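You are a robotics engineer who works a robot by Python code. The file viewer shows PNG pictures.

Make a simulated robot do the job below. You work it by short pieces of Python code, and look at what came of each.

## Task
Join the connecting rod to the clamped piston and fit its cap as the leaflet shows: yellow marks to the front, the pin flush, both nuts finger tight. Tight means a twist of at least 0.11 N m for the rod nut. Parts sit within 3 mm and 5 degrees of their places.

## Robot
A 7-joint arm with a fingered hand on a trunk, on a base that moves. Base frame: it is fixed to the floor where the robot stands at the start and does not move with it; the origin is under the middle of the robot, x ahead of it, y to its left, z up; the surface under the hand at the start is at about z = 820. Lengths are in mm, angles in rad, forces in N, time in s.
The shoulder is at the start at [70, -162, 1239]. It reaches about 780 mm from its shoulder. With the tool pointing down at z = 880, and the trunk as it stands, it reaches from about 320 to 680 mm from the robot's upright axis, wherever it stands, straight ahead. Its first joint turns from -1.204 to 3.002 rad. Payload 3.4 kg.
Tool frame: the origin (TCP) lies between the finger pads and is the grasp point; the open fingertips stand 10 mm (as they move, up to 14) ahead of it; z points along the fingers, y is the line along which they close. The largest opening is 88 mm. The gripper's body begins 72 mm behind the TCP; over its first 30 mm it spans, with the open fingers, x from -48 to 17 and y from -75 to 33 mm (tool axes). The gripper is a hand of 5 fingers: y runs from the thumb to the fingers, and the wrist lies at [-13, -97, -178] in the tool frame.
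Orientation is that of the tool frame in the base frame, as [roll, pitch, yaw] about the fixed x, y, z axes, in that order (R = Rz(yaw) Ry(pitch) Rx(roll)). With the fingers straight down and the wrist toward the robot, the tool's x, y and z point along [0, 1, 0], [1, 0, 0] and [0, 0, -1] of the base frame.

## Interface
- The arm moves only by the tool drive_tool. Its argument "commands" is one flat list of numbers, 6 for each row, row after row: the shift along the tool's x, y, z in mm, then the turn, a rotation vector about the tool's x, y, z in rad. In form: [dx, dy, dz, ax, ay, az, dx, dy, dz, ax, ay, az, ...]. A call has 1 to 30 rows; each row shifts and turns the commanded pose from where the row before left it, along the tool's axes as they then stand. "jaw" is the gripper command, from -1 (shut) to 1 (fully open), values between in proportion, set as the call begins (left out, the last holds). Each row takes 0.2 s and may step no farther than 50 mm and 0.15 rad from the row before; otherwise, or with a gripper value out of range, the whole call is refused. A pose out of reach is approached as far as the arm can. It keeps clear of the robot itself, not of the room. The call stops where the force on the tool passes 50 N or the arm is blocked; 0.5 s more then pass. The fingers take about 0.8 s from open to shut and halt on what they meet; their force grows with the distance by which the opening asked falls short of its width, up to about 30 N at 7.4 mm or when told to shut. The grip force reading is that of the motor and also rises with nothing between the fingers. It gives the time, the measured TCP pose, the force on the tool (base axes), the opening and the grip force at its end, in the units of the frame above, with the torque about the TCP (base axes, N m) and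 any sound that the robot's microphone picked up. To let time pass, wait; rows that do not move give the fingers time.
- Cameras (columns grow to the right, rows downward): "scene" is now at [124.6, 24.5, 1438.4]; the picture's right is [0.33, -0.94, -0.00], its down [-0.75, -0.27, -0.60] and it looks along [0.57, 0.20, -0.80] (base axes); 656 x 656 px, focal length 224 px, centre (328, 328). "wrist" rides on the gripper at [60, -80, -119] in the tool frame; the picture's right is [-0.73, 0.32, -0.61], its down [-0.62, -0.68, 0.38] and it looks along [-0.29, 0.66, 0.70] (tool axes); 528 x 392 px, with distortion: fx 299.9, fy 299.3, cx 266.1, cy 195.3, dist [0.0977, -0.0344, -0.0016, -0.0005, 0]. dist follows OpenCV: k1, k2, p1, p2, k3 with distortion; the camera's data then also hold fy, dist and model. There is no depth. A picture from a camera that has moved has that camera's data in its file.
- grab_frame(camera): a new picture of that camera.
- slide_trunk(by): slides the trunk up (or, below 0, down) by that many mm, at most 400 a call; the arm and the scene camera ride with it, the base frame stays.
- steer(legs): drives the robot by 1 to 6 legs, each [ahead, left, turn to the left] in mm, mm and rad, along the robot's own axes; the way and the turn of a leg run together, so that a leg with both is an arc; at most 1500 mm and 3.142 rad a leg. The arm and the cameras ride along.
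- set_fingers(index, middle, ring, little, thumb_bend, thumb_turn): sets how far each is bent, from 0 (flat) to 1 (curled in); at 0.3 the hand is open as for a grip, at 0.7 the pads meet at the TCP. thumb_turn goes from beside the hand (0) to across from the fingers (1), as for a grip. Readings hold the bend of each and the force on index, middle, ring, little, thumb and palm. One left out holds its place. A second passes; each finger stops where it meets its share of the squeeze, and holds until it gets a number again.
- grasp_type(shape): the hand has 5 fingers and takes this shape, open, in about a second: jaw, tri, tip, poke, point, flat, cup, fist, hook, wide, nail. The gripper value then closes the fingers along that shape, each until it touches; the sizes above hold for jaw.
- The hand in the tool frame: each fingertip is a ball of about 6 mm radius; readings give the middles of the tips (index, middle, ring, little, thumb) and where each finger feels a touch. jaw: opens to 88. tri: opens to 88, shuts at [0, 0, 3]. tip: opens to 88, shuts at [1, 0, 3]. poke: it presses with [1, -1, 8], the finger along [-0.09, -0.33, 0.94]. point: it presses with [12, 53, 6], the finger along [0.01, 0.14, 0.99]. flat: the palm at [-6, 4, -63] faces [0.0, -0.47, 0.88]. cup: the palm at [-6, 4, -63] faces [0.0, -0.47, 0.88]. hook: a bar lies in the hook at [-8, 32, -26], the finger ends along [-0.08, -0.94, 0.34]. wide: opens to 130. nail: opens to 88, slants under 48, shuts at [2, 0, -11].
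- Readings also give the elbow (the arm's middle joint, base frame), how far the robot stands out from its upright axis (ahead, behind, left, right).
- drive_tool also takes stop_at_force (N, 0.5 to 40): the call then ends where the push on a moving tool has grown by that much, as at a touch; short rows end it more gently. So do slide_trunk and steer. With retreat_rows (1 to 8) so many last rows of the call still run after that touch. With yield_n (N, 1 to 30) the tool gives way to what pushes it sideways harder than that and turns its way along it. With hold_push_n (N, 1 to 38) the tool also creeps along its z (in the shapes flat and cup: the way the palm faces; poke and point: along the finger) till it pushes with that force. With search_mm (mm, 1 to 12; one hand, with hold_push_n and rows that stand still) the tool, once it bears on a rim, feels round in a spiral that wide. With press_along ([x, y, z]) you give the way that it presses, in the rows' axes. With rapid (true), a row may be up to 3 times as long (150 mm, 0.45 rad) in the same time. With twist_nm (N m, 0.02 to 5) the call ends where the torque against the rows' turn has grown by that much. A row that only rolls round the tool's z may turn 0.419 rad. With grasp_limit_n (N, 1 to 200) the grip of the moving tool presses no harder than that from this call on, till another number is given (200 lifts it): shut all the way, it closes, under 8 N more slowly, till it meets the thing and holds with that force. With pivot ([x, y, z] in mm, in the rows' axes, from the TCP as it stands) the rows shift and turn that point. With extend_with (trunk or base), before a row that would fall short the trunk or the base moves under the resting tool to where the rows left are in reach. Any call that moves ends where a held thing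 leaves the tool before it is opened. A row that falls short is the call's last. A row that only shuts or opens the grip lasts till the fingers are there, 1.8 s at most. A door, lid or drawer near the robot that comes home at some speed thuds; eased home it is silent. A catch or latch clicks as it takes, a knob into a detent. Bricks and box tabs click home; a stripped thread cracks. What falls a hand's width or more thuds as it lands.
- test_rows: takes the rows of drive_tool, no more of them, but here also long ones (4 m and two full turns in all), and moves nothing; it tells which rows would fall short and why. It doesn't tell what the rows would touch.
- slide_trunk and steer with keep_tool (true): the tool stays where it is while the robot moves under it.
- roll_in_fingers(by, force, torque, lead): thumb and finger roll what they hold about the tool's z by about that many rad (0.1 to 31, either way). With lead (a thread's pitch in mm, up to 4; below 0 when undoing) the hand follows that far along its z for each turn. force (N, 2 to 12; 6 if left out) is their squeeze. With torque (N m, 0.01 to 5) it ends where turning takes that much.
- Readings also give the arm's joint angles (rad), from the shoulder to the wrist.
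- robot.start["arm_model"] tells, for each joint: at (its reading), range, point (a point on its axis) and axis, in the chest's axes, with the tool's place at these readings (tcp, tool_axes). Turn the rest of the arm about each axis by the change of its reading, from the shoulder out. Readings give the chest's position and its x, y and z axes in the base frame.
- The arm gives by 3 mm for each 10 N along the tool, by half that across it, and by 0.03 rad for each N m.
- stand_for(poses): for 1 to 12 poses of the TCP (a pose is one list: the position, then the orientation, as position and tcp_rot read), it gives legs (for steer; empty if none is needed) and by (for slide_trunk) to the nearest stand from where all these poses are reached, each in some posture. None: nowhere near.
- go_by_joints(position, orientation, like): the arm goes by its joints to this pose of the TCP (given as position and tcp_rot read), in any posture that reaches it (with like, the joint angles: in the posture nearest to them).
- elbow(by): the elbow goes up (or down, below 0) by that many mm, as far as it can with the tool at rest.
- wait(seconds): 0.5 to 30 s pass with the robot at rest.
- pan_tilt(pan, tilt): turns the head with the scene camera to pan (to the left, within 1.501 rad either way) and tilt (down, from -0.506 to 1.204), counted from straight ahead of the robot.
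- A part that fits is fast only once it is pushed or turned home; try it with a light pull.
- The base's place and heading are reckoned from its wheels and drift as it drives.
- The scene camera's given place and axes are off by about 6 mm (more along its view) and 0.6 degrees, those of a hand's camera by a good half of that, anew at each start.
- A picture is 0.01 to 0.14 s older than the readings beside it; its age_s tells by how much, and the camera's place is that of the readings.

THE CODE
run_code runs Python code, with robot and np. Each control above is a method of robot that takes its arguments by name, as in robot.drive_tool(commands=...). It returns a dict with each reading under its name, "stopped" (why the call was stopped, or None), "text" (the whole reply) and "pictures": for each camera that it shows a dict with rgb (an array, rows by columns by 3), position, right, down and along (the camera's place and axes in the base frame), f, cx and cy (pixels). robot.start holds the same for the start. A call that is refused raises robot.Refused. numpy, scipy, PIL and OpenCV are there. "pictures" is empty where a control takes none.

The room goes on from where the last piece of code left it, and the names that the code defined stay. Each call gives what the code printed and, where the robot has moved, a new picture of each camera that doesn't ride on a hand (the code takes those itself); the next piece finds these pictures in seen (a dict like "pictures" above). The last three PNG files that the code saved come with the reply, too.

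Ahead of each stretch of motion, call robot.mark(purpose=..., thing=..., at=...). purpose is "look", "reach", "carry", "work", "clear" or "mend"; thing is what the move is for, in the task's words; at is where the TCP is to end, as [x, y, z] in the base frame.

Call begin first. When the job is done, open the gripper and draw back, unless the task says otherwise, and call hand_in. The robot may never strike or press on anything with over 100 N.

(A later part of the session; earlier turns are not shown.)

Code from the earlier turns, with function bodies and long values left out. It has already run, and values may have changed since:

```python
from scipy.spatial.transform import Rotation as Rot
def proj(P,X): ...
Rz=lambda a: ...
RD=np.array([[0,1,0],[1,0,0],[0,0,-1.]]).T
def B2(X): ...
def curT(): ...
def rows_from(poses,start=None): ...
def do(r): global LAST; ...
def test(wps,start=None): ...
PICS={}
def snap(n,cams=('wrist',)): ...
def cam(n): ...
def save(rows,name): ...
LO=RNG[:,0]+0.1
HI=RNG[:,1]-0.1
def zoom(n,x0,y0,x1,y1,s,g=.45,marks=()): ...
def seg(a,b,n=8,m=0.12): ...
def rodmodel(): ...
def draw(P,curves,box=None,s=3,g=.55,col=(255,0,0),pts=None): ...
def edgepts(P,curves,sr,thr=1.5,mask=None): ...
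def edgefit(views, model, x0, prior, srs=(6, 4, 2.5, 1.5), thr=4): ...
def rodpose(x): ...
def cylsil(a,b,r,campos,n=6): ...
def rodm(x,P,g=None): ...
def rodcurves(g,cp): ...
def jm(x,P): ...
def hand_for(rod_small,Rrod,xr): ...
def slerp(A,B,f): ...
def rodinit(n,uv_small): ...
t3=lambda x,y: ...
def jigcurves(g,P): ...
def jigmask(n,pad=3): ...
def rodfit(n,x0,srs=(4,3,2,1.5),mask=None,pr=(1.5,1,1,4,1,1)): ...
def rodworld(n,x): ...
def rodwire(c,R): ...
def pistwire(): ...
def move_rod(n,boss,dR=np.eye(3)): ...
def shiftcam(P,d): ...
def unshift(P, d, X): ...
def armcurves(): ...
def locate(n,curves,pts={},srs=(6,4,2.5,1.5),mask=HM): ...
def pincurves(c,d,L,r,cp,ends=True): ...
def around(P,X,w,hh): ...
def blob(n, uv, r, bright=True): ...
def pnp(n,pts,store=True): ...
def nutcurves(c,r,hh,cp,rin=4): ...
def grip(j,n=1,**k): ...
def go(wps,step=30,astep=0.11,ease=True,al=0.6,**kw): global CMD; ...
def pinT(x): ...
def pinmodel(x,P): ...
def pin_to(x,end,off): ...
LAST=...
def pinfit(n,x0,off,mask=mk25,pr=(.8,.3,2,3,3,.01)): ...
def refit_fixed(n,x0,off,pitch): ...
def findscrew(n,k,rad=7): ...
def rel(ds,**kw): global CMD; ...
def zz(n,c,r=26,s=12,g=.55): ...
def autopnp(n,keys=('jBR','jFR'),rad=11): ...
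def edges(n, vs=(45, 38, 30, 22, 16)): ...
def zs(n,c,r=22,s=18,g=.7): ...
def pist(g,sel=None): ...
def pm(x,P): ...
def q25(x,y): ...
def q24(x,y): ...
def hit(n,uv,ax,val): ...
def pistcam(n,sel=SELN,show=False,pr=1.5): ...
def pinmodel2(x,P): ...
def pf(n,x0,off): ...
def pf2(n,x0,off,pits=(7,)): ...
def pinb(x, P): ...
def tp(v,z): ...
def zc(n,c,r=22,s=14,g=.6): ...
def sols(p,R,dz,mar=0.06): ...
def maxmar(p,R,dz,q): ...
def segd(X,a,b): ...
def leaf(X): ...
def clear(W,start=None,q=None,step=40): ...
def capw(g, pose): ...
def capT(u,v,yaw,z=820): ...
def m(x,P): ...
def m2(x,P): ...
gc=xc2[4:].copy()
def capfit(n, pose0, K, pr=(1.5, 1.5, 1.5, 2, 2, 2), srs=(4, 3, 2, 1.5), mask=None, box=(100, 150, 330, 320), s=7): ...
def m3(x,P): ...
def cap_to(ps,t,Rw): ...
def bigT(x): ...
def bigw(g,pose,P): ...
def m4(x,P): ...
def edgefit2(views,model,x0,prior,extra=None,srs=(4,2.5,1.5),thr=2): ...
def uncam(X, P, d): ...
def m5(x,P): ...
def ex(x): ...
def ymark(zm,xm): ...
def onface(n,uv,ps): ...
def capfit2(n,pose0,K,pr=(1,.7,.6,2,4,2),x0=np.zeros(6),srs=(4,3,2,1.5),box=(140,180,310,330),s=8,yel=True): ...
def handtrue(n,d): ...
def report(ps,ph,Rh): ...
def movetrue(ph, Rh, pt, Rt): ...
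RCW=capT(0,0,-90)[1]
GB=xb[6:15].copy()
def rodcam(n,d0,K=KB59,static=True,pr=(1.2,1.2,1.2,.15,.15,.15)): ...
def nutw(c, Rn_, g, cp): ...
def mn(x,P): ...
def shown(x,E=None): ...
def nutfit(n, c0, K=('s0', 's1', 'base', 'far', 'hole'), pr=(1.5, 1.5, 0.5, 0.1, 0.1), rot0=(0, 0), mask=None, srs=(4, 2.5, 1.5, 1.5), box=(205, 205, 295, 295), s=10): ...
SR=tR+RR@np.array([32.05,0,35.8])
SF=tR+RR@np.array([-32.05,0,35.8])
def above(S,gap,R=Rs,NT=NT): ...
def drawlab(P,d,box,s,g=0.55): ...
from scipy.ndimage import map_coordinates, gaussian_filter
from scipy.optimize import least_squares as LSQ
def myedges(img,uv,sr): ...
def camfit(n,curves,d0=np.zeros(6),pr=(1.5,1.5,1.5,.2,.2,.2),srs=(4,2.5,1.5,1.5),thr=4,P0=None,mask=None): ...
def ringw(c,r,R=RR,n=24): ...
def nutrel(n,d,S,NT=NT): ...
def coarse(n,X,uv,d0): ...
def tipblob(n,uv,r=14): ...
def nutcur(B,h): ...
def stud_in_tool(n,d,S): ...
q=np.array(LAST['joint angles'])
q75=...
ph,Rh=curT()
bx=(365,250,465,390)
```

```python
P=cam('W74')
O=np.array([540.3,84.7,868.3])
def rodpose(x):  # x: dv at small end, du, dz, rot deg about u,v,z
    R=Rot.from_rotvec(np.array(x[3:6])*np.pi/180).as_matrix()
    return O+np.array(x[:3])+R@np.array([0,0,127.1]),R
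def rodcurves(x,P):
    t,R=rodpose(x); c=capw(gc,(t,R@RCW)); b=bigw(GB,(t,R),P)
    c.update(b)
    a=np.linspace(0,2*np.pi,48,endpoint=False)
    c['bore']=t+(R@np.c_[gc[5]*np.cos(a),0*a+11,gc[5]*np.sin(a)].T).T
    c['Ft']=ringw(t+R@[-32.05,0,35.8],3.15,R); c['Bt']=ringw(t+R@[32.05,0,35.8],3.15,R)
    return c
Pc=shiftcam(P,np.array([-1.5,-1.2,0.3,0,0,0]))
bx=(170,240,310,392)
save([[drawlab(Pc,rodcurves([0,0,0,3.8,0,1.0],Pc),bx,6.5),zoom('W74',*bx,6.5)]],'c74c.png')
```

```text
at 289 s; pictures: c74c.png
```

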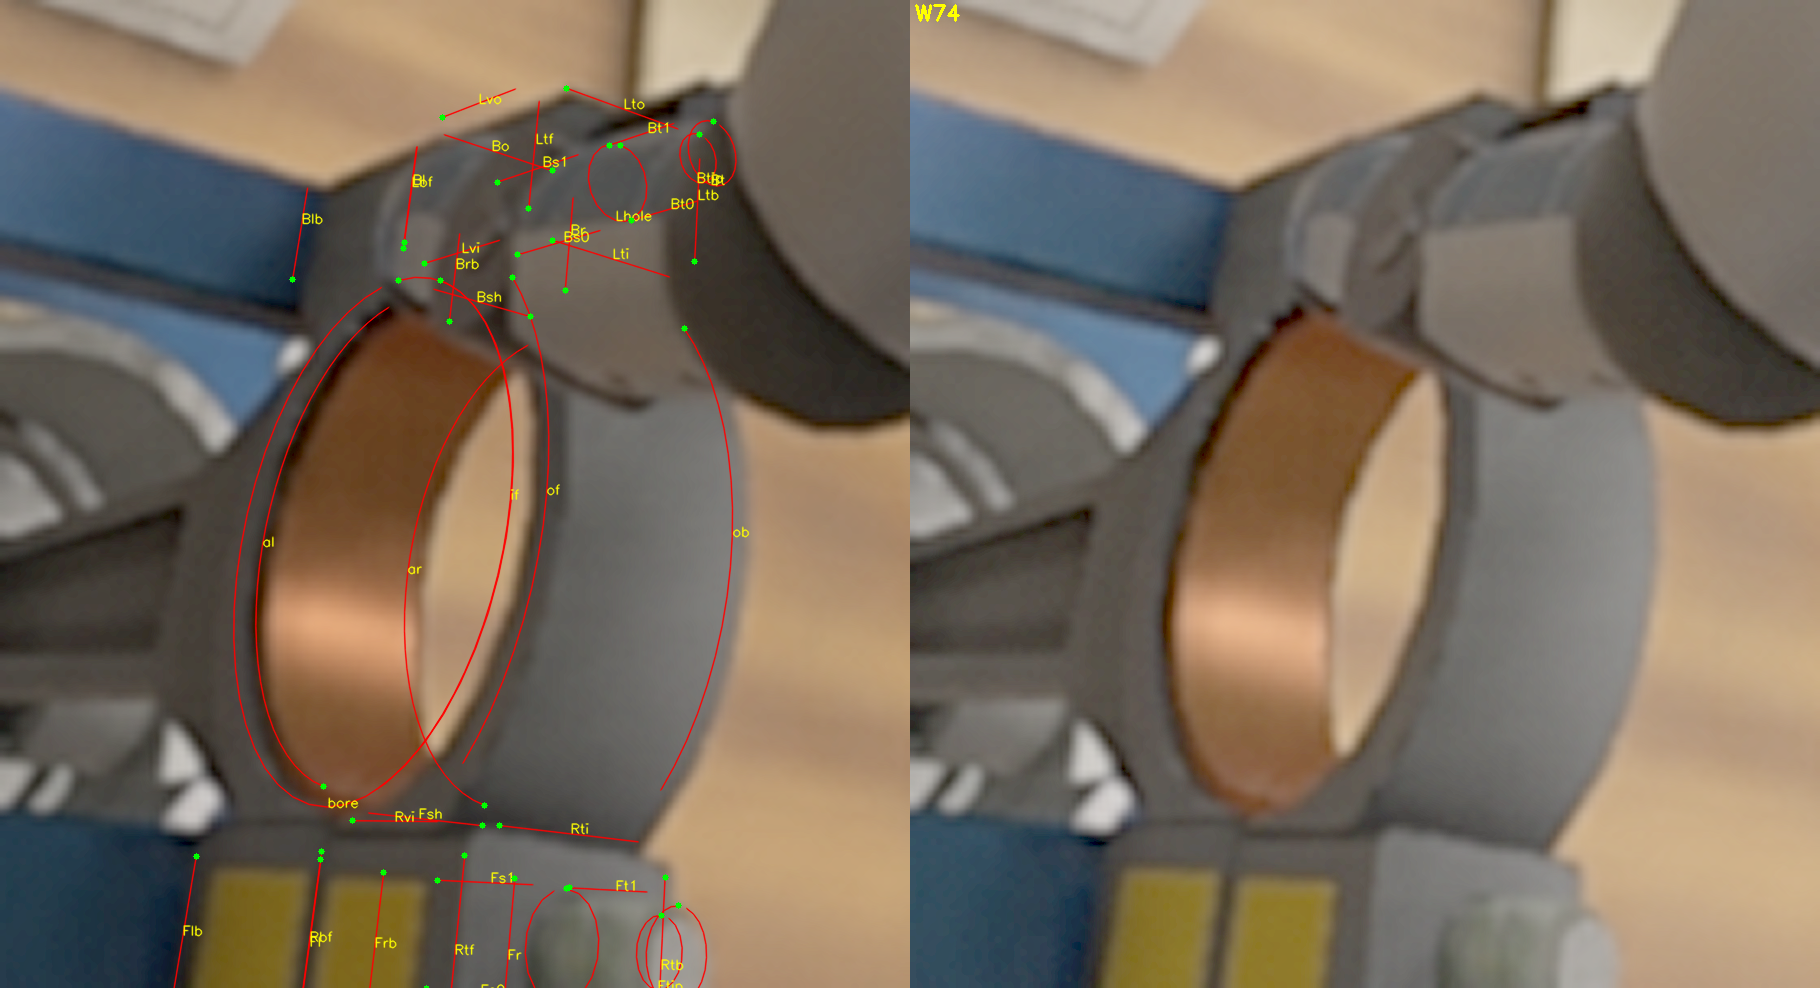

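```python
def genfit(n,model,x0,xm,pr,srs=(4,2.5,1.5,1.5),thr=4,mask=None):
    img=gaussian_filter(PICS[n]['rgb'].astype(float),(0.5,0.5,0)); x=np.array(x0,float)
    for sr in srs:
        uvs=model(x); idx=[];E=[];Nn=[];Kk=[];i0=0
        for k,uv in uvs.items():
            for j,(e,n_,g) in enumerate(myedges(img,uv,sr)):
                if g>thr and 2<e[0]<525 and 2<e[1]<389 and not (mask and mask(e)): idx.append(i0+j);E.append(e);Nn.append(n_);Kk.append(k)
            i0+=len(uv)
        E,Nn=np.array(E),np.array(Nn)
        f=lambda x:np.r_[((np.vstack(list(model(x).values()))[idx]-E)*Nn).sum(1)/0.5,(x-np.array(xm))/np.array(pr)]
        s=LSQ(f,x,loss='soft_l1'); x=s.x
    res=s.fun[:len(E)]*0.5
    print('x',x.round(2),'sd',np.sqrt(np.diag(np.linalg.inv(s.jac.T@s.jac))).round(2),'n',len(E),'med',np.median(abs(res)).round(2))
    print({k:round(float(np.mean(res[np.array(Kk)==k])),2) for k in dict.fromkeys(Kk)})
    return x
def rodfit(n,sel,x0,off=(-1.5,-1.2,0.3),**kw):
    P=cam(n)
    def model(x):
        Pc=shiftcam(P,np.r_[x[6:9],x[9:12]*np.pi/180]); c=rodcurves(x[:6],Pc)
        return {k:proj(Pc,c[k][slice(*s)]) for k,s in sel.items()}
    x=genfit(n,model,x0,[0,0,0,x0[3],0,1,*off,0,0,0],[.3,1.5,.4,3,.3,1.5,1,1,1,.2,.2,.2],**kw)
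    t,R=rodpose(x[:6]); print('rear tip',(t+R@[32.05,0,35.8]).round(1),'front tip',(t+R@[-32.05,0,35.8]).round(1))
    return x,shiftcam(P,np.r_[x[6:9],x[9:12]*np.pi/180])
sel={'ob':(3,19),'ar':(0,26),'al':(3,30),'of':(4,19),'Rti':(0,7),'Rtf':(0,5),'Flb':(0,6),'Blb':(0,6),'Rtb':(0,2),'Lvo':(0,5)}
x74,Pc=rodfit('W74',sel,[0,0,0,4.6,0,1,-1.5,-1.2,.3,0,0,0])
save([[drawlab(Pc,rodcurves(x74[:6],Pc),bx,6.5),draw(Pc,[],box=(70,280,210,392),s=988/112)[:988]]],'c74d.png')
```

```text
x [-0.04 -0.37  0.08  4.04  0.02 -0.67 -1.06 -1.04 -0.25  0.08 -0.1   0.05] sd [0.3  1.11 0.39 0.24 0.21 0.33 0.8  0.91 0.61 0.18 0.18 0.2 ] n 96 med 0.21
{'ob': 0.03, 'ar': -0.21, 'al': 0.15, 'of': 0.26, 'Rti': 0.18, 'Rtf': -1.14, 'Blb': 0.38, 'Rtb': 0.1, 'Lvo': -0.36}
rear tip [ 572.3   72.5 1030.8] front tip [ 508.2   73.2 1030.9]
at 289 s; pictures: none, as the robot has not moved
```

```python
t74,R74=rodpose(x74[:6]); S74=t74+R74@[32.05,0,35.8]
OFF=np.array([-1.3,-1.1,0.0])   # true - reading
Rt=Rot.from_rotvec([4.0*np.pi/180,0,0]).as_matrix()@Rz(-55*np.pi/180)@RD
pt=S74-OFF+R74[:,2]*14
print(pt)
W=[(pt,Rt)]
clear(W,step=15); test(W)
print(maxmar(S74-R74[:,2]*2,Rt,0,np.array(LAST['joint angles'])))
print(maxmar(SR+[0,1,-2],Rz(-80*np.pi/180)@RD,0,np.array(LAST['joint angles'])))
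```

```text
[ 573.61   72.59 1044.81]
[ 571.   99. 1051.] 0.0 forearm 206 wrist 133 hand 18 leaflet 137 elbow [ 384.  -94. 1337.]
[ 572.   90. 1049.] 0.0 forearm 204 wrist 132 hand 11 leaflet 137 elbow [ 387.  -89. 1335.]
[ 573.   81. 1047.] 0.0 forearm 203 wrist 130 hand 8 leaflet 139 elbow [ 386.  -80. 1339.]
[ 574.   73. 1045.] 0.0 forearm 202 wrist 129 hand 13 leaflet 141 elbow [ 385.  -68. 1345.]
every row is in reach
fingertips at the last pose, as now bent (base frame): [[534.0, 242.0, 1039.0], [514.0, 246.0, 1083.0], [503.0, 236.0, 1091.0], [497.0, 228.0, 1095.0], [504.0, 264.0, 1042.0]]
[ 2.14  0.11 -2.38  1.66 -1.48  1.23 -0.82  0.19]
[ 2.13 -0.13 -2.53  1.36 -1.08  1.38 -0.7   0.04]
at 289 s; pictures: scene
```

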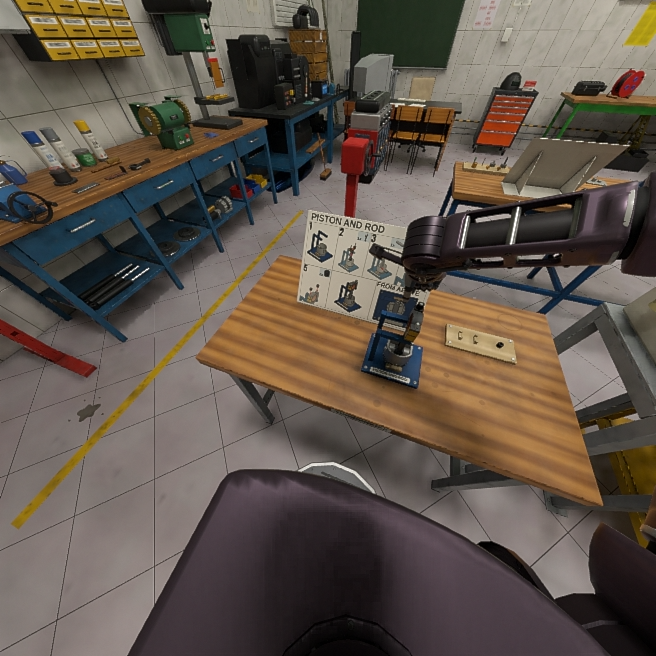

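```python
Rt=Rot.from_rotvec([4.0*np.pi/180,0,0]).as_matrix()@Rz(-50*np.pi/180)@RD
pt=S74-OFF+R74[:,2]*15
robot.mark(purpose='mend',thing='rod nut',at=B2(S74-R74[:,2]*2).tolist())
do(robot.grasp_type(shape='tri')); print(LAST['fingertips'])
CMD=None
r=go([(np.array([572.5,82,1053.]),slerp(curT()[1],Rt,0.72)),(pt,Rt)],step=12,astep=0.1,jaw=-0.38)
print(LAST['fingertips'],LAST['bend'])
snap('75',('wrist','scene'))
save([[zoom('W75',100,170,380,392,4.5)]],'c75.png')
```

```text
stop: None | pos [ 569.96  107.42 1053.8 ] rot(deg vs down) [  1.26   0.24 -17.99] | F [ 0.47 -0.16  0.7 ] T [ 0.01 -0.01  0.  ] | w 81.5 gf 0.1 [0.0, 0.0, 0.1, 0.0, 0.0, 0.0] | q [2.075, 0.293, -2.126, 1.824, -1.848, 1.208, -1.241] chest z 1205.9 t 289.5
[[6.8, 47.1, 2.6], [-6.6, 47.3, 4.8], [-21.3, -6.2, -47.3], [-30.8, -7.3, -52.6], [0.0, -48.6, 1.6]]
stop: None | pos [ 573.    72.8 1043.3] rot(deg vs down) [  4.07   1.85 -50.14] | F [-0.73  0.04  0.3 ] T [ 0.01 -0.03  0.01] | w 25.7 gf 0.0 [0.0, 0.1, 0.1, 0.0, 0.0, 0.0] | q [2.119, 0.199, -2.258, 1.691, -1.583, 1.309, -0.88] chest z 1205.7 t 291.5
    joints allow a turn about the tool's z of : [0.698, -1.396]
[[7.3, 18.9, 4.0], [-7.1, 18.8, 3.1], [-20.9, -6.0, -46.0], [-30.8, -7.3, -52.6], [-0.1, -20.1, 3.0]] [0.57, 0.58, 0.95, 0.96, 0.58, 1.0]
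at 291 s; pictures: scene, c75.png
```

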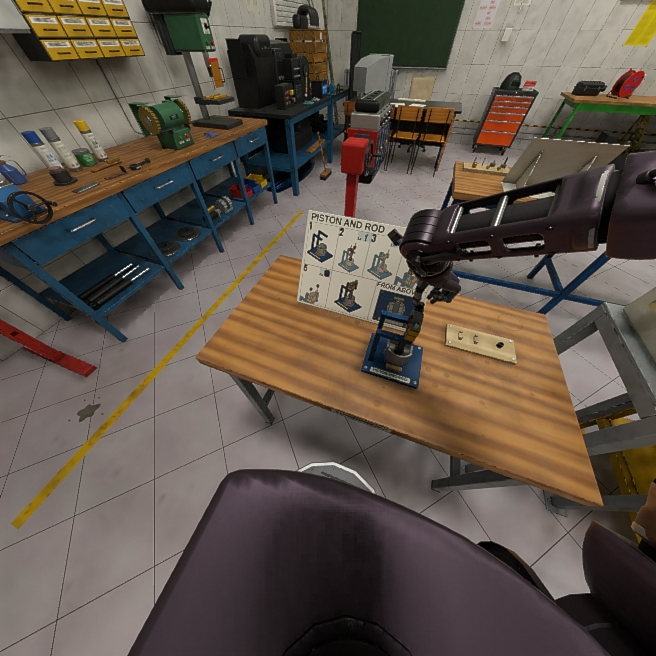

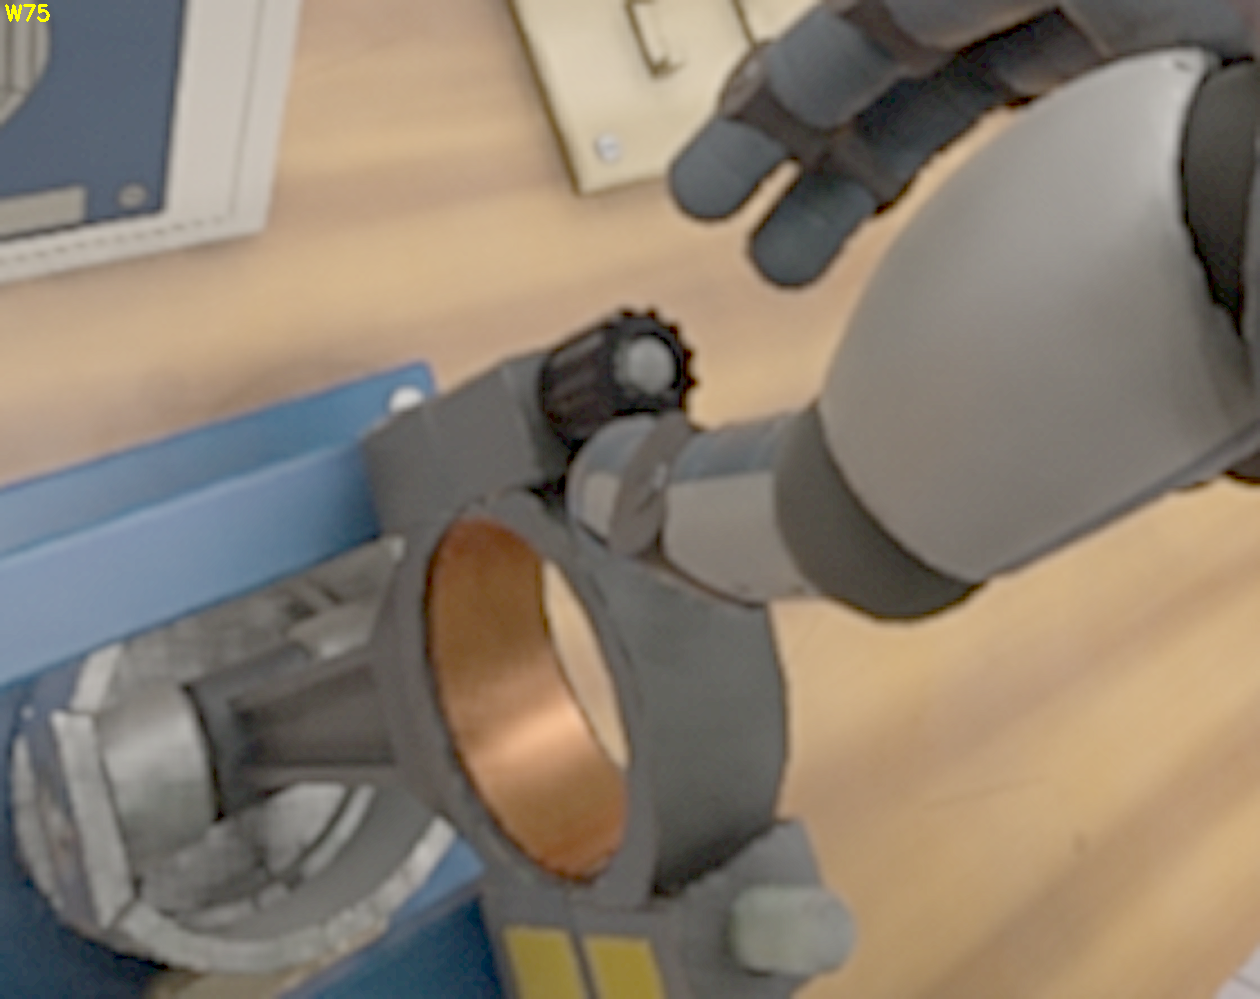

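```python
def rodcurves2(x,P):
    c=rodcurves(x,P); t,R=rodpose(x)
    for nm,s in (('B',32.05),('F',-32.05)):
        B=t+R@[s,0,21.4]
        c[nm+'nb']=ringw(B,7.6,R,36); c[nm+'nt']=ringw(B+R[:,2]*13.5,7.6,R,36)
    return c
_rc=rodcurves
def rodfit(n,sel,x0,off=(-1.5,-1.2,0.3),prs=None,**kw):
    P=cam(n)
    def model(x):
        Pc=shiftcam(P,np.r_[x[6:9],x[9:12]*np.pi/180]); c=rodcurves2(x[:6],Pc)
        return {k:proj(Pc,c[k][slice(*s)]) for k,s in sel.items()}
    x=genfit(n,model,x0,[0,0,0,x0[3],0,x0[5],*off,0,0,0],prs or [.3,1.5,.4,3,.3,1.5,1.3,1.3,1.3,.3,.3,.3],**kw)
    t,R=rodpose(x[:6]); print('rear tip',(t+R@[32.05,0,35.8]).round(1),'front tip',(t+R@[-32.05,0,35.8]).round(1))
    d=np.r_[x[6:9],x[9:12]*np.pi/180]
    for nm,s in (('rear',32.05),('front',-32.05)): print(nm,'tip in tool',stud_in_tool(n,d,t+R@[s,0,35.8]).round(2))
    return x,shiftcam(P,d)
P=cam('W75'); Pc=shiftcam(P,np.r_[OFF,0,0,0])
bx=(170,225,310,392)
save([[drawlab(Pc,rodcurves2(x74[:6],Pc),bx,6.5),zoom('W75',*bx,6.5)]],'c75b.png')
```

```text
at 291 s; pictures: c75b.png
```

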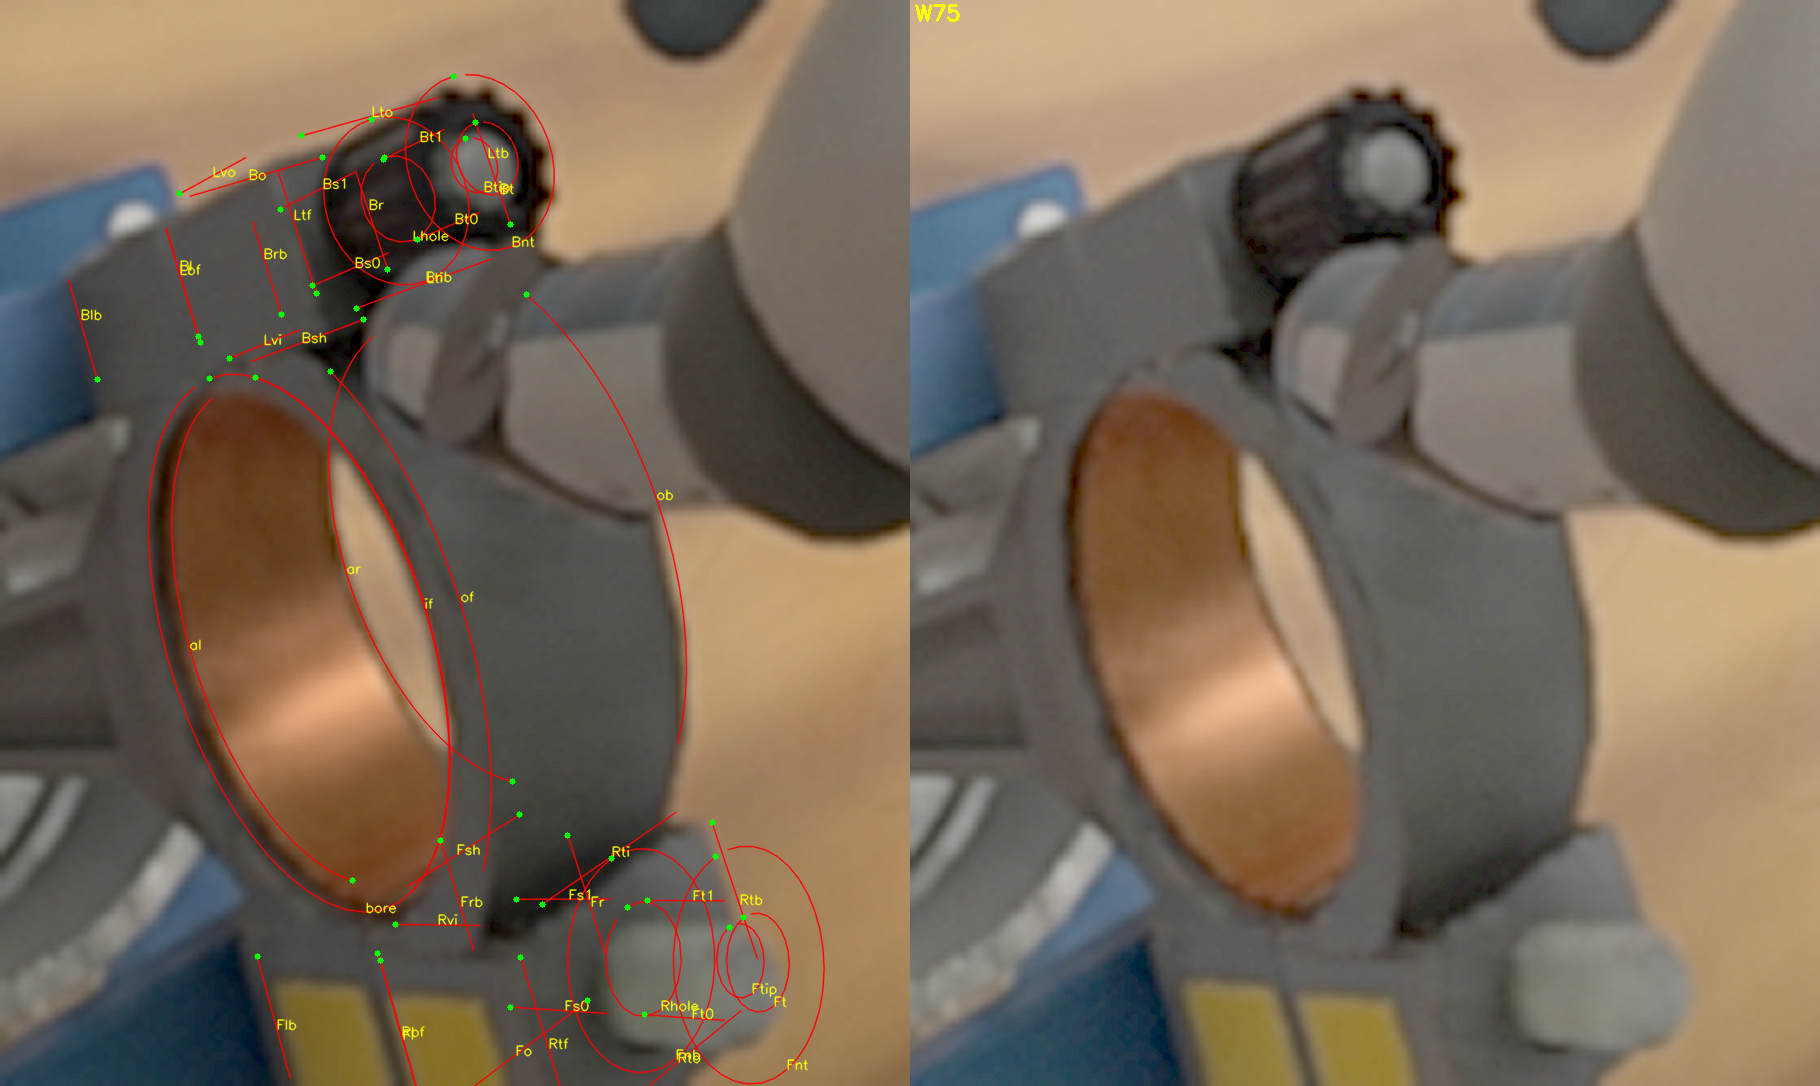

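```python
sel={'ob':(7,19),'ar':(2,22),'al':(0,33),'if':(8,26),'Rtb':(0,3),'Flb':(0,6),'Blb':(0,6),'Lvo':(0,5),'Bt':(0,24),'Bnt':(22,36),'Bnb':(2,14),'Ft0':(0,9),'Ft1':(0,9),'Rbf':(0,6)}
x75,Pc=rodfit('W75',sel,np.r_[x74[:6],0.5,-1.1,1.5,0,0,0],off=OFF)
save([[drawlab(Pc,rodcurves2(x75[:6],Pc),bx,6.5),zoom('W75',*bx,6.5)]],'c75b.png')
```

```text
x [-0.03 -0.21  0.07  3.41 -0.13 -0.23 -0.72 -0.94 -0.97  0.12 -0.05  0.02] sd [0.3  1.25 0.4  0.26 0.21 0.33 0.99 1.14 0.59 0.25 0.2  0.29] n 155 med 0.3
{'ob': -0.4, 'ar': -0.09, 'al': 0.1, 'if': 0.27, 'Rtb': -0.92, 'Flb': 1.28, 'Blb': 0.37, 'Lvo': -1.11, 'Bt': 0.18, 'Bnt': 0.15, 'Bnb': -0.21, 'Ft0': -0.46, 'Ft1': -0.24, 'Rbf': 0.11}
rear tip [ 571.9   74.7 1031.1] front tip [ 507.8   74.9 1030.9]
rear tip in tool [ 0.68 -1.61 11.26]
front tip in tool [-48.36 -42.89  11.31]
at 291 s; pictures: c75b.png
```

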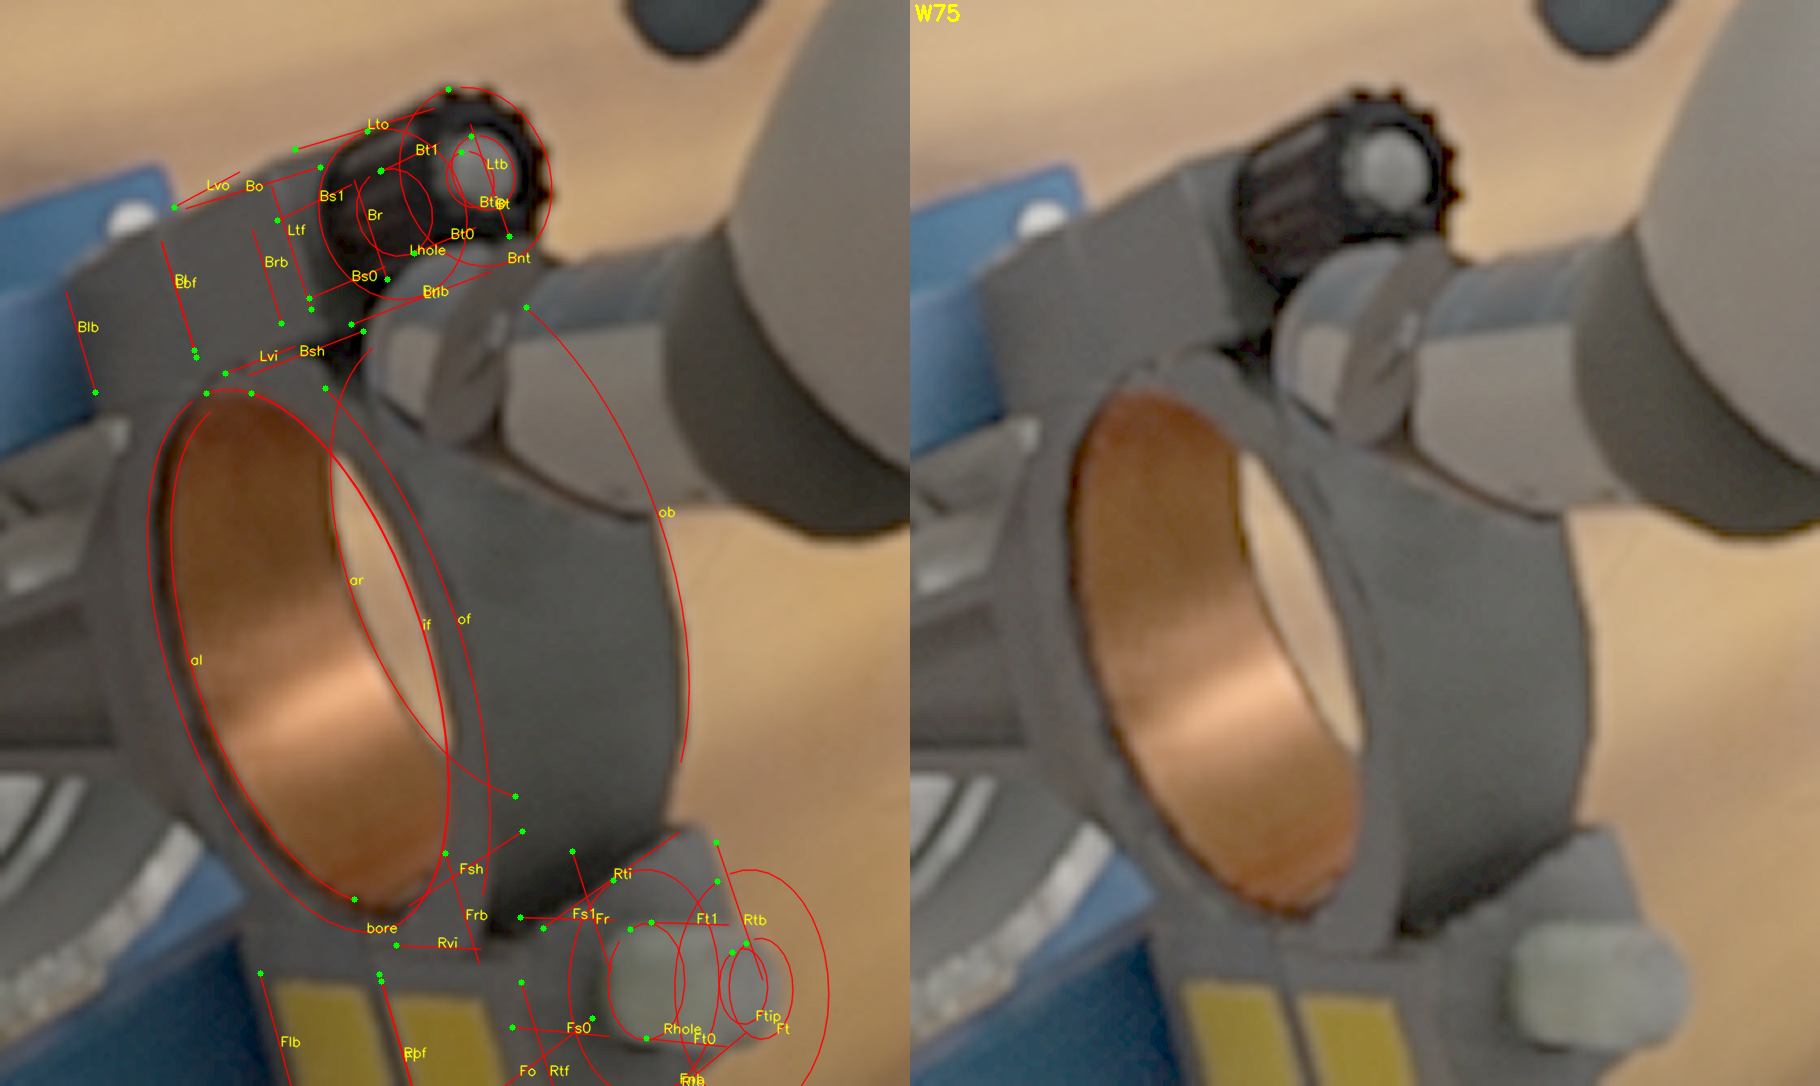

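```python
r=robot.drive_tool(commands=[0.4,-1.0,3.5,0,0,0, 0.2,-0.5,4.5,0,0,0, 0,0,3.3,0,0,0, 0,0,1.8,0,0,0],stop_at_force=4); do(r)
if r['stopped'] is None:
    r=robot.drive_tool(commands=[0]*6,jaw=-1,grasp_limit_n=15); do(r); print(r['fingertips'])
snap('76',('wrist',))
save([[zoom('W76',170,190,320,340,6)]],'c76.png')
```

```text
stop: None | pos [ 572.67   76.82 1030.6 ] rot(deg vs down) [  3.94   1.72 -50.04] | F [ 0.34 -0.86  0.2 ] T [-0.01  0.    0.03] | w 26.2 gf 0.0 [0.0, 0.1, 0.0, 0.0, 0.1, 0.1] | q [2.093, 0.187, -2.269, 1.693, -1.606, 1.297, -0.853] chest z 1205.7 t 292.8
    joints allow a turn about the tool's z of : [0.698, -1.396]
stop: None | pos [ 572.93   77.26 1030.6 ] rot(deg vs down) [  3.94   1.72 -50.04] | F [ 0.77  1.96 -0.2 ] T [ 0.02 -0.03  0.01] | w 7.4 gf 14.5 [6.0, 5.3, 0.1, 0.1, 11.2, 0.0] | q [2.094, 0.188, -2.267, 1.695, -1.607, 1.297, -0.853] chest z 1205.7 t 295.0
    mean force : [-0.03, 0.85, -0.03]
    touch : [[4.4, 4.8, 3.3], [-5.8, 6.0, 4.6], None, None, [-0.4, -9.1, 2.6]]
    joints allow a turn about the tool's z of : [0.698, -1.396]
[[7.9, 8.1, 3.6], [-7.2, 9.2, 3.1], [-21.3, -5.0, -54.9], [-29.7, -6.4, -58.9], [-0.6, -13.0, 2.1]]
at 295 s; pictures: scene, c76.png
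```

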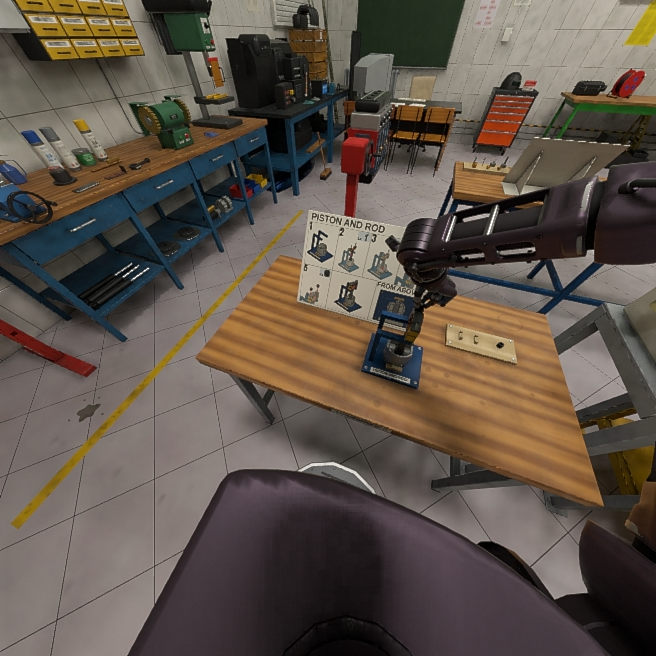

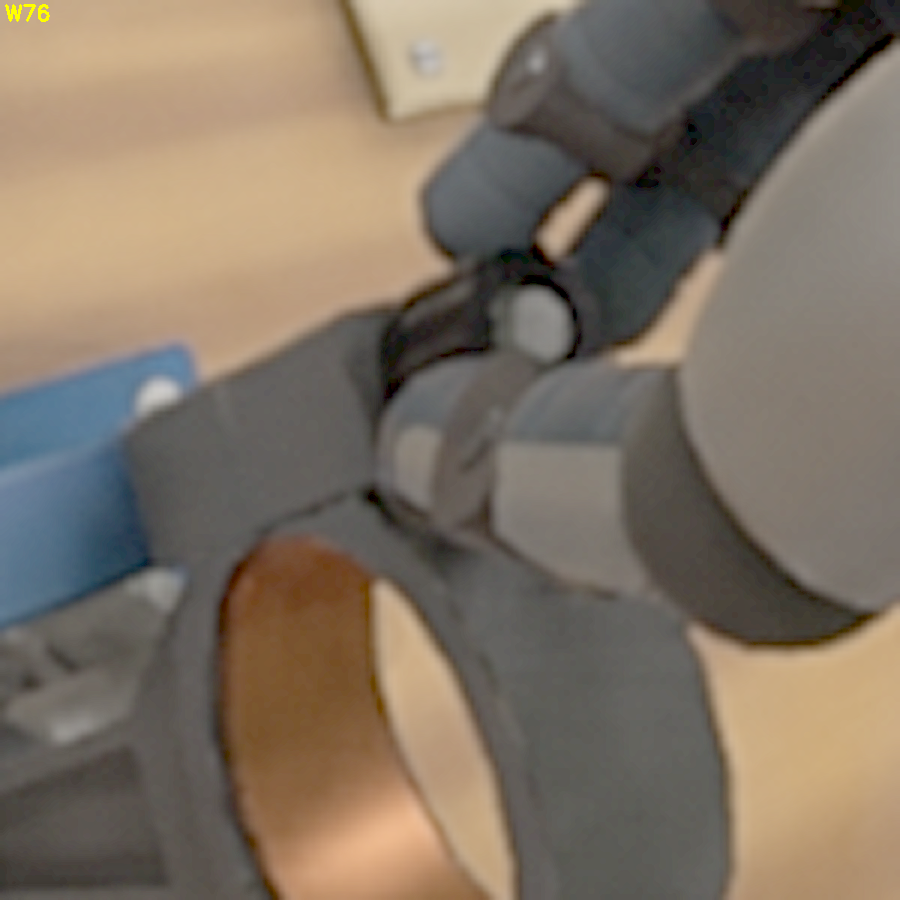

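```python
ph,Rh=curT()
Rnew=Rot.from_rotvec([-3.7*np.pi/180,0,0]).as_matrix()@Rh
pnew=ph+[0.3,8.0,0.3]
rows=rows_from([(ph+(pnew-ph)*t,slerp(Rh,Rnew,t)) for t in (0.2,0.5,0.8,1.0)])
r=robot.drive_tool(commands=rows,grasp_limit_n=200,stop_at_force=8); do(r); print(r['fingertips'])
snap('77',('wrist',))
save([[zoom('W76',170,190,320,340,6),zoom('W77',170,190,320,340,6)]],'c77.png')
```

```text
stop: None | pos [ 571.37   81.07 1031.9 ] rot(deg vs down) [  0.27   0.3  -49.96] | F [-1.01  0.13 -1.1 ] T [-0.08 -0.05  0.  ] | w 4.6 gf 30.2 [20.3, 28.2, 0.0, 0.0, 19.4, 0.1] | q [2.086, 0.124, -2.271, 1.648, -1.585, 1.349, -0.873] chest z 1205.5 t 296.3
    touch : [[2.6, 2.7, 2.5], [-7.3, 11.5, 5.1], None, None, [-1.2, -2.4, 0.7]]
    joints allow a turn about the tool's z of : [0.524, -1.396]
[[4.8, -4.0, -0.7], [-9.1, 14.4, 5.5], [-20.6, -3.4, -55.2], [-30.5, -5.7, -60.7], [-1.2, -6.1, 0.7]]
at 296 s; pictures: scene, c77.png
```

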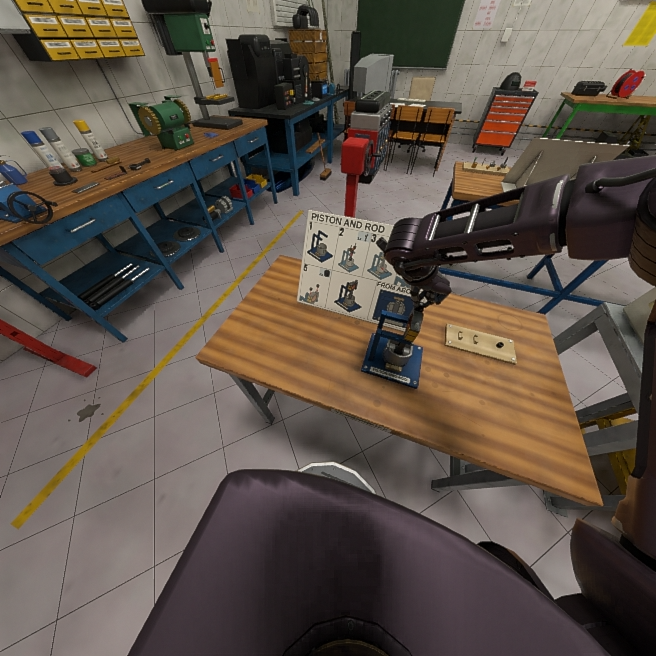

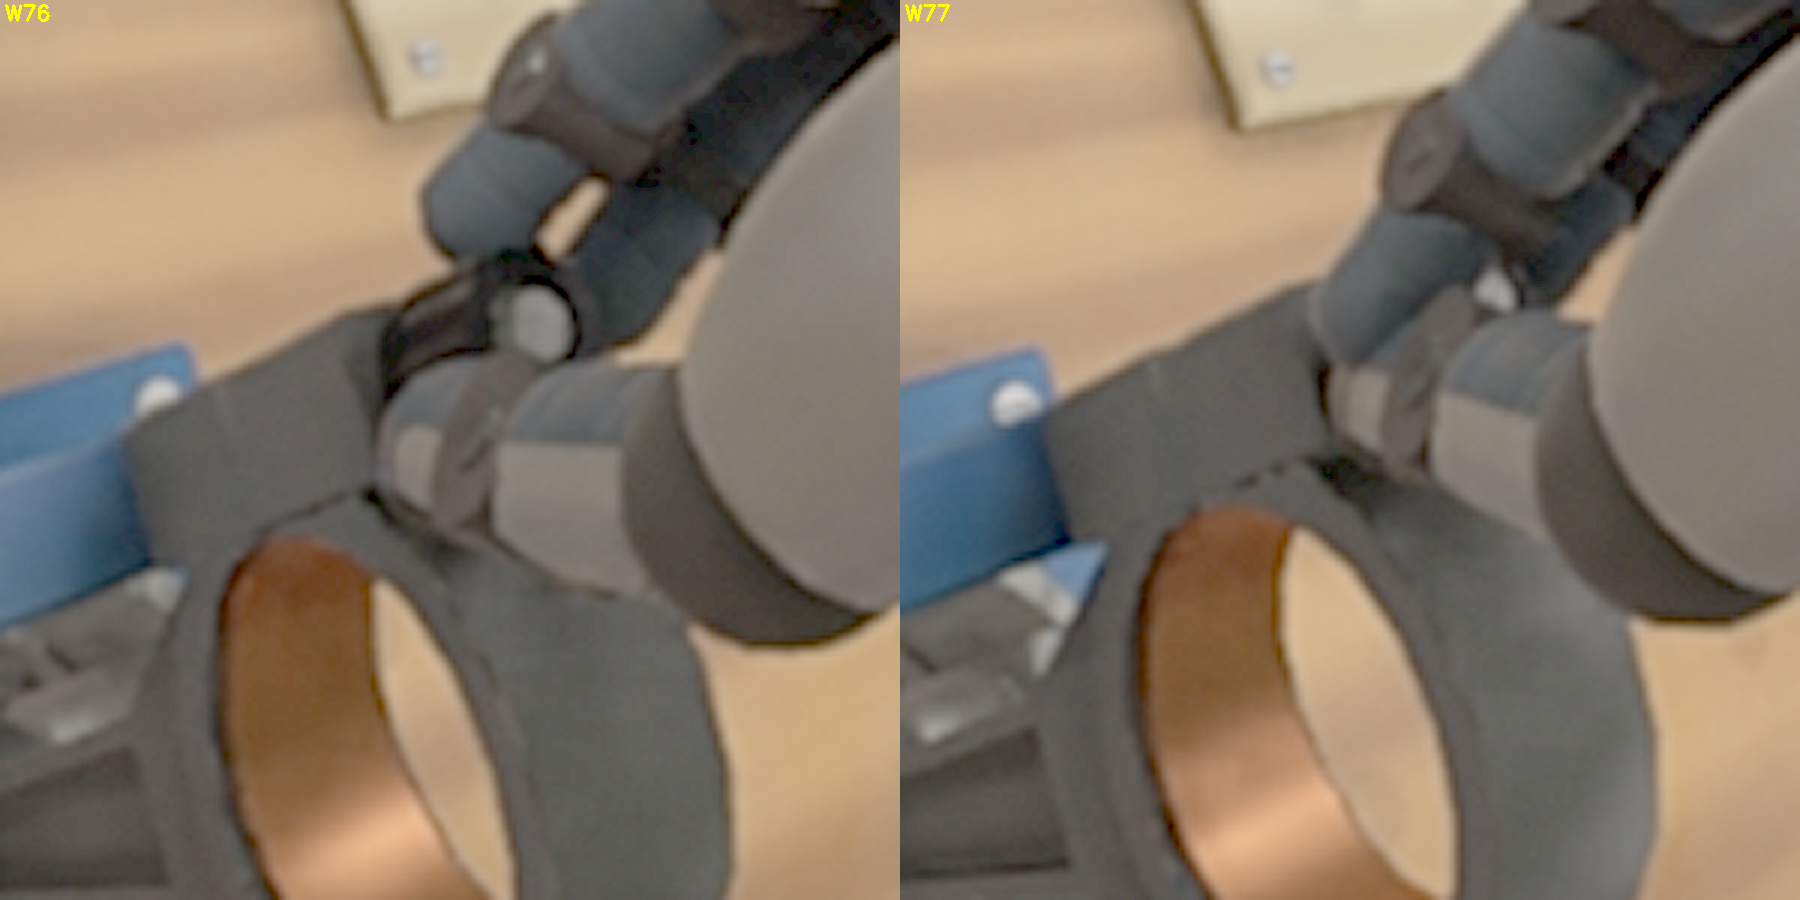

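```python
x77,Pc=rodfit('W77',{'ob':(9,19),'ar':(2,22),'al':(0,33),'if':(8,26),'Rtb':(0,3),'Flb':(0,6),'Blb':(0,6),'Lvo':(0,5),'Ft0':(0,9),'Ft1':(0,9),'Rbf':(0,6)},np.r_[x75[:6],0.3,0.5,-1,0,0,0],off=OFF,srs=(5,3,2,1.5))
bx=(170,205,310,392)
save([[drawlab(Pc,rodcurves2(x77[:6],Pc),bx,6),zoom('W77',*bx,6)]],'c77b.png')
```

```text
x [-0.04 -0.62  0.02  3.71 -0.26 -0.57 -0.28 -0.64 -0.22  0.15 -0.02  0.09] sd [0.3  1.34 0.39 0.29 0.28 0.38 1.13 1.22 0.62 0.26 0.23 0.3 ] n 104 med 0.28
{'ob': -0.14, 'ar': 0.04, 'al': -0.01, 'if': 0.02, 'Rtb': -0.55, 'Blb': 0.65, 'Lvo': -0.0, 'Ft0': -0.16, 'Ft1': -0.34, 'Rbf': 0.56}
rear tip [ 571.5   73.2 1031. ] front tip [ 507.4   73.9 1030.7]
rear tip in tool [-4.67  5.91  0.34]
front tip in tool [-53.26 -35.89   0.76]
at 296 s; pictures: c77b.png
```

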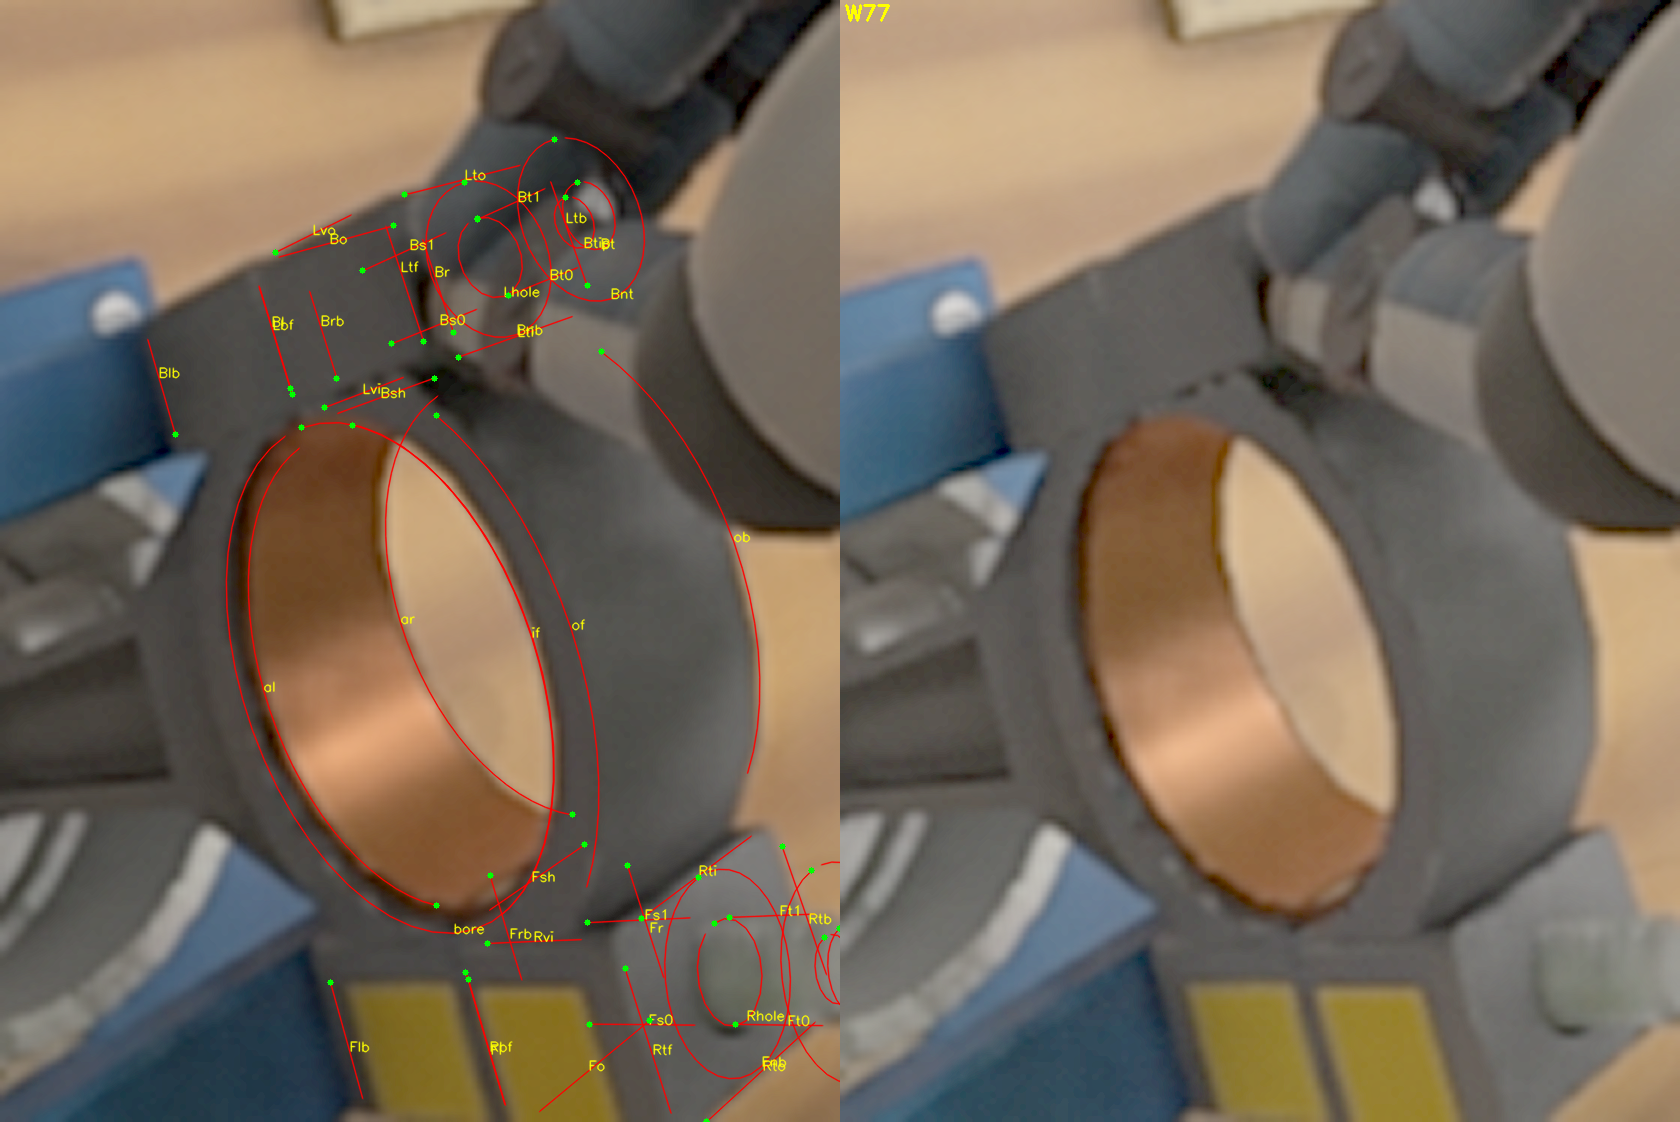

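```python
robot.mark(purpose='work',thing='rod nut',at=list(LAST['position']))
T0=np.array(LAST['wrist_torque'])
r=robot.drive_tool(commands=[0,0,0,0,0,0.025]*18,pivot=[-4.2,4.7,0],twist_nm=0.17); do(r); print(r['text'])
snap('78',('wrist',))
save([[zoom('W77',170,190,320,340,6),zoom('W78',170,190,320,340,6)]],'c78.png')
```

```text
stop: None | pos [ 575.45   81.58 1036.5 ] rot(deg vs down) [  0.68   0.07 -75.4 ] | F [-2.09  0.39  5.1 ] T [-0.08  0.03  0.04] | w 1.6 gf 30.1 [0.0, 21.8, 0.0, 0.0, 25.7, 0.1] | q [2.112, -0.054, -2.424, 1.393, -1.216, 1.419, -0.716] chest z 1203.2 t 300.4
    touch : [None, [-6.3, 10.0, 6.4], None, None, [-4.4, -5.9, 6.7]]
    joints allow a turn about the tool's z of : [0.175, -1.745]
clock: 300.4
position: [518.7, 262.2, 1036.5]
tcp_rot: [-3.134, -0.008, 0.582]
force: [-2.1, -0.3, 5.1]
wrist_torque: [-0.08, 0.0, 0.04]
gripper_width: 1.6
finger_force: 30.1
shape: tri
bend: [0.76, 0.63, 1.0, 1.0, 0.68, 1.0]
finger forces: [0.0, 21.8, 0.0, 0.0, 25.7, 0.1]
fingertips: [[3.3, -9.5, -3.1], [-6.8, 11.8, 4.5], [-21.4, -3.1, -55.5], [-31.2, -4.8, -58.3], [-3.3, -3.3, 0.3]]
touch: [-, [-6.3, 10.0, 6.4], -, -, [-4.4, -5.9, 6.7]]
joint angles: [2.112, -0.054, -2.424, 1.393, -1.216, 1.419, -0.716]
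elbow: [361.7, 125.6, 1342.7]
joints allow a turn about the tool's z of: [0.175, -1.745]
trunk travel left (down, up): [-692.0, 248.0]
robot x, y, heading: [-3.4, 136.8, 0.329]
stands out: [587.0, 261.0, 261.0, 261.0]
chest position: [-4.4, 134.7, 1203.2]
chest axes: [[0.9474, 0.3201, 0.0003], [-0.3201, 0.9474, 0.0006], [-0.0001, -0.0007, 1.0]]
head pan, tilt: [0.34, 0.922]
at 300 s; pictures: scene, c78.png
```

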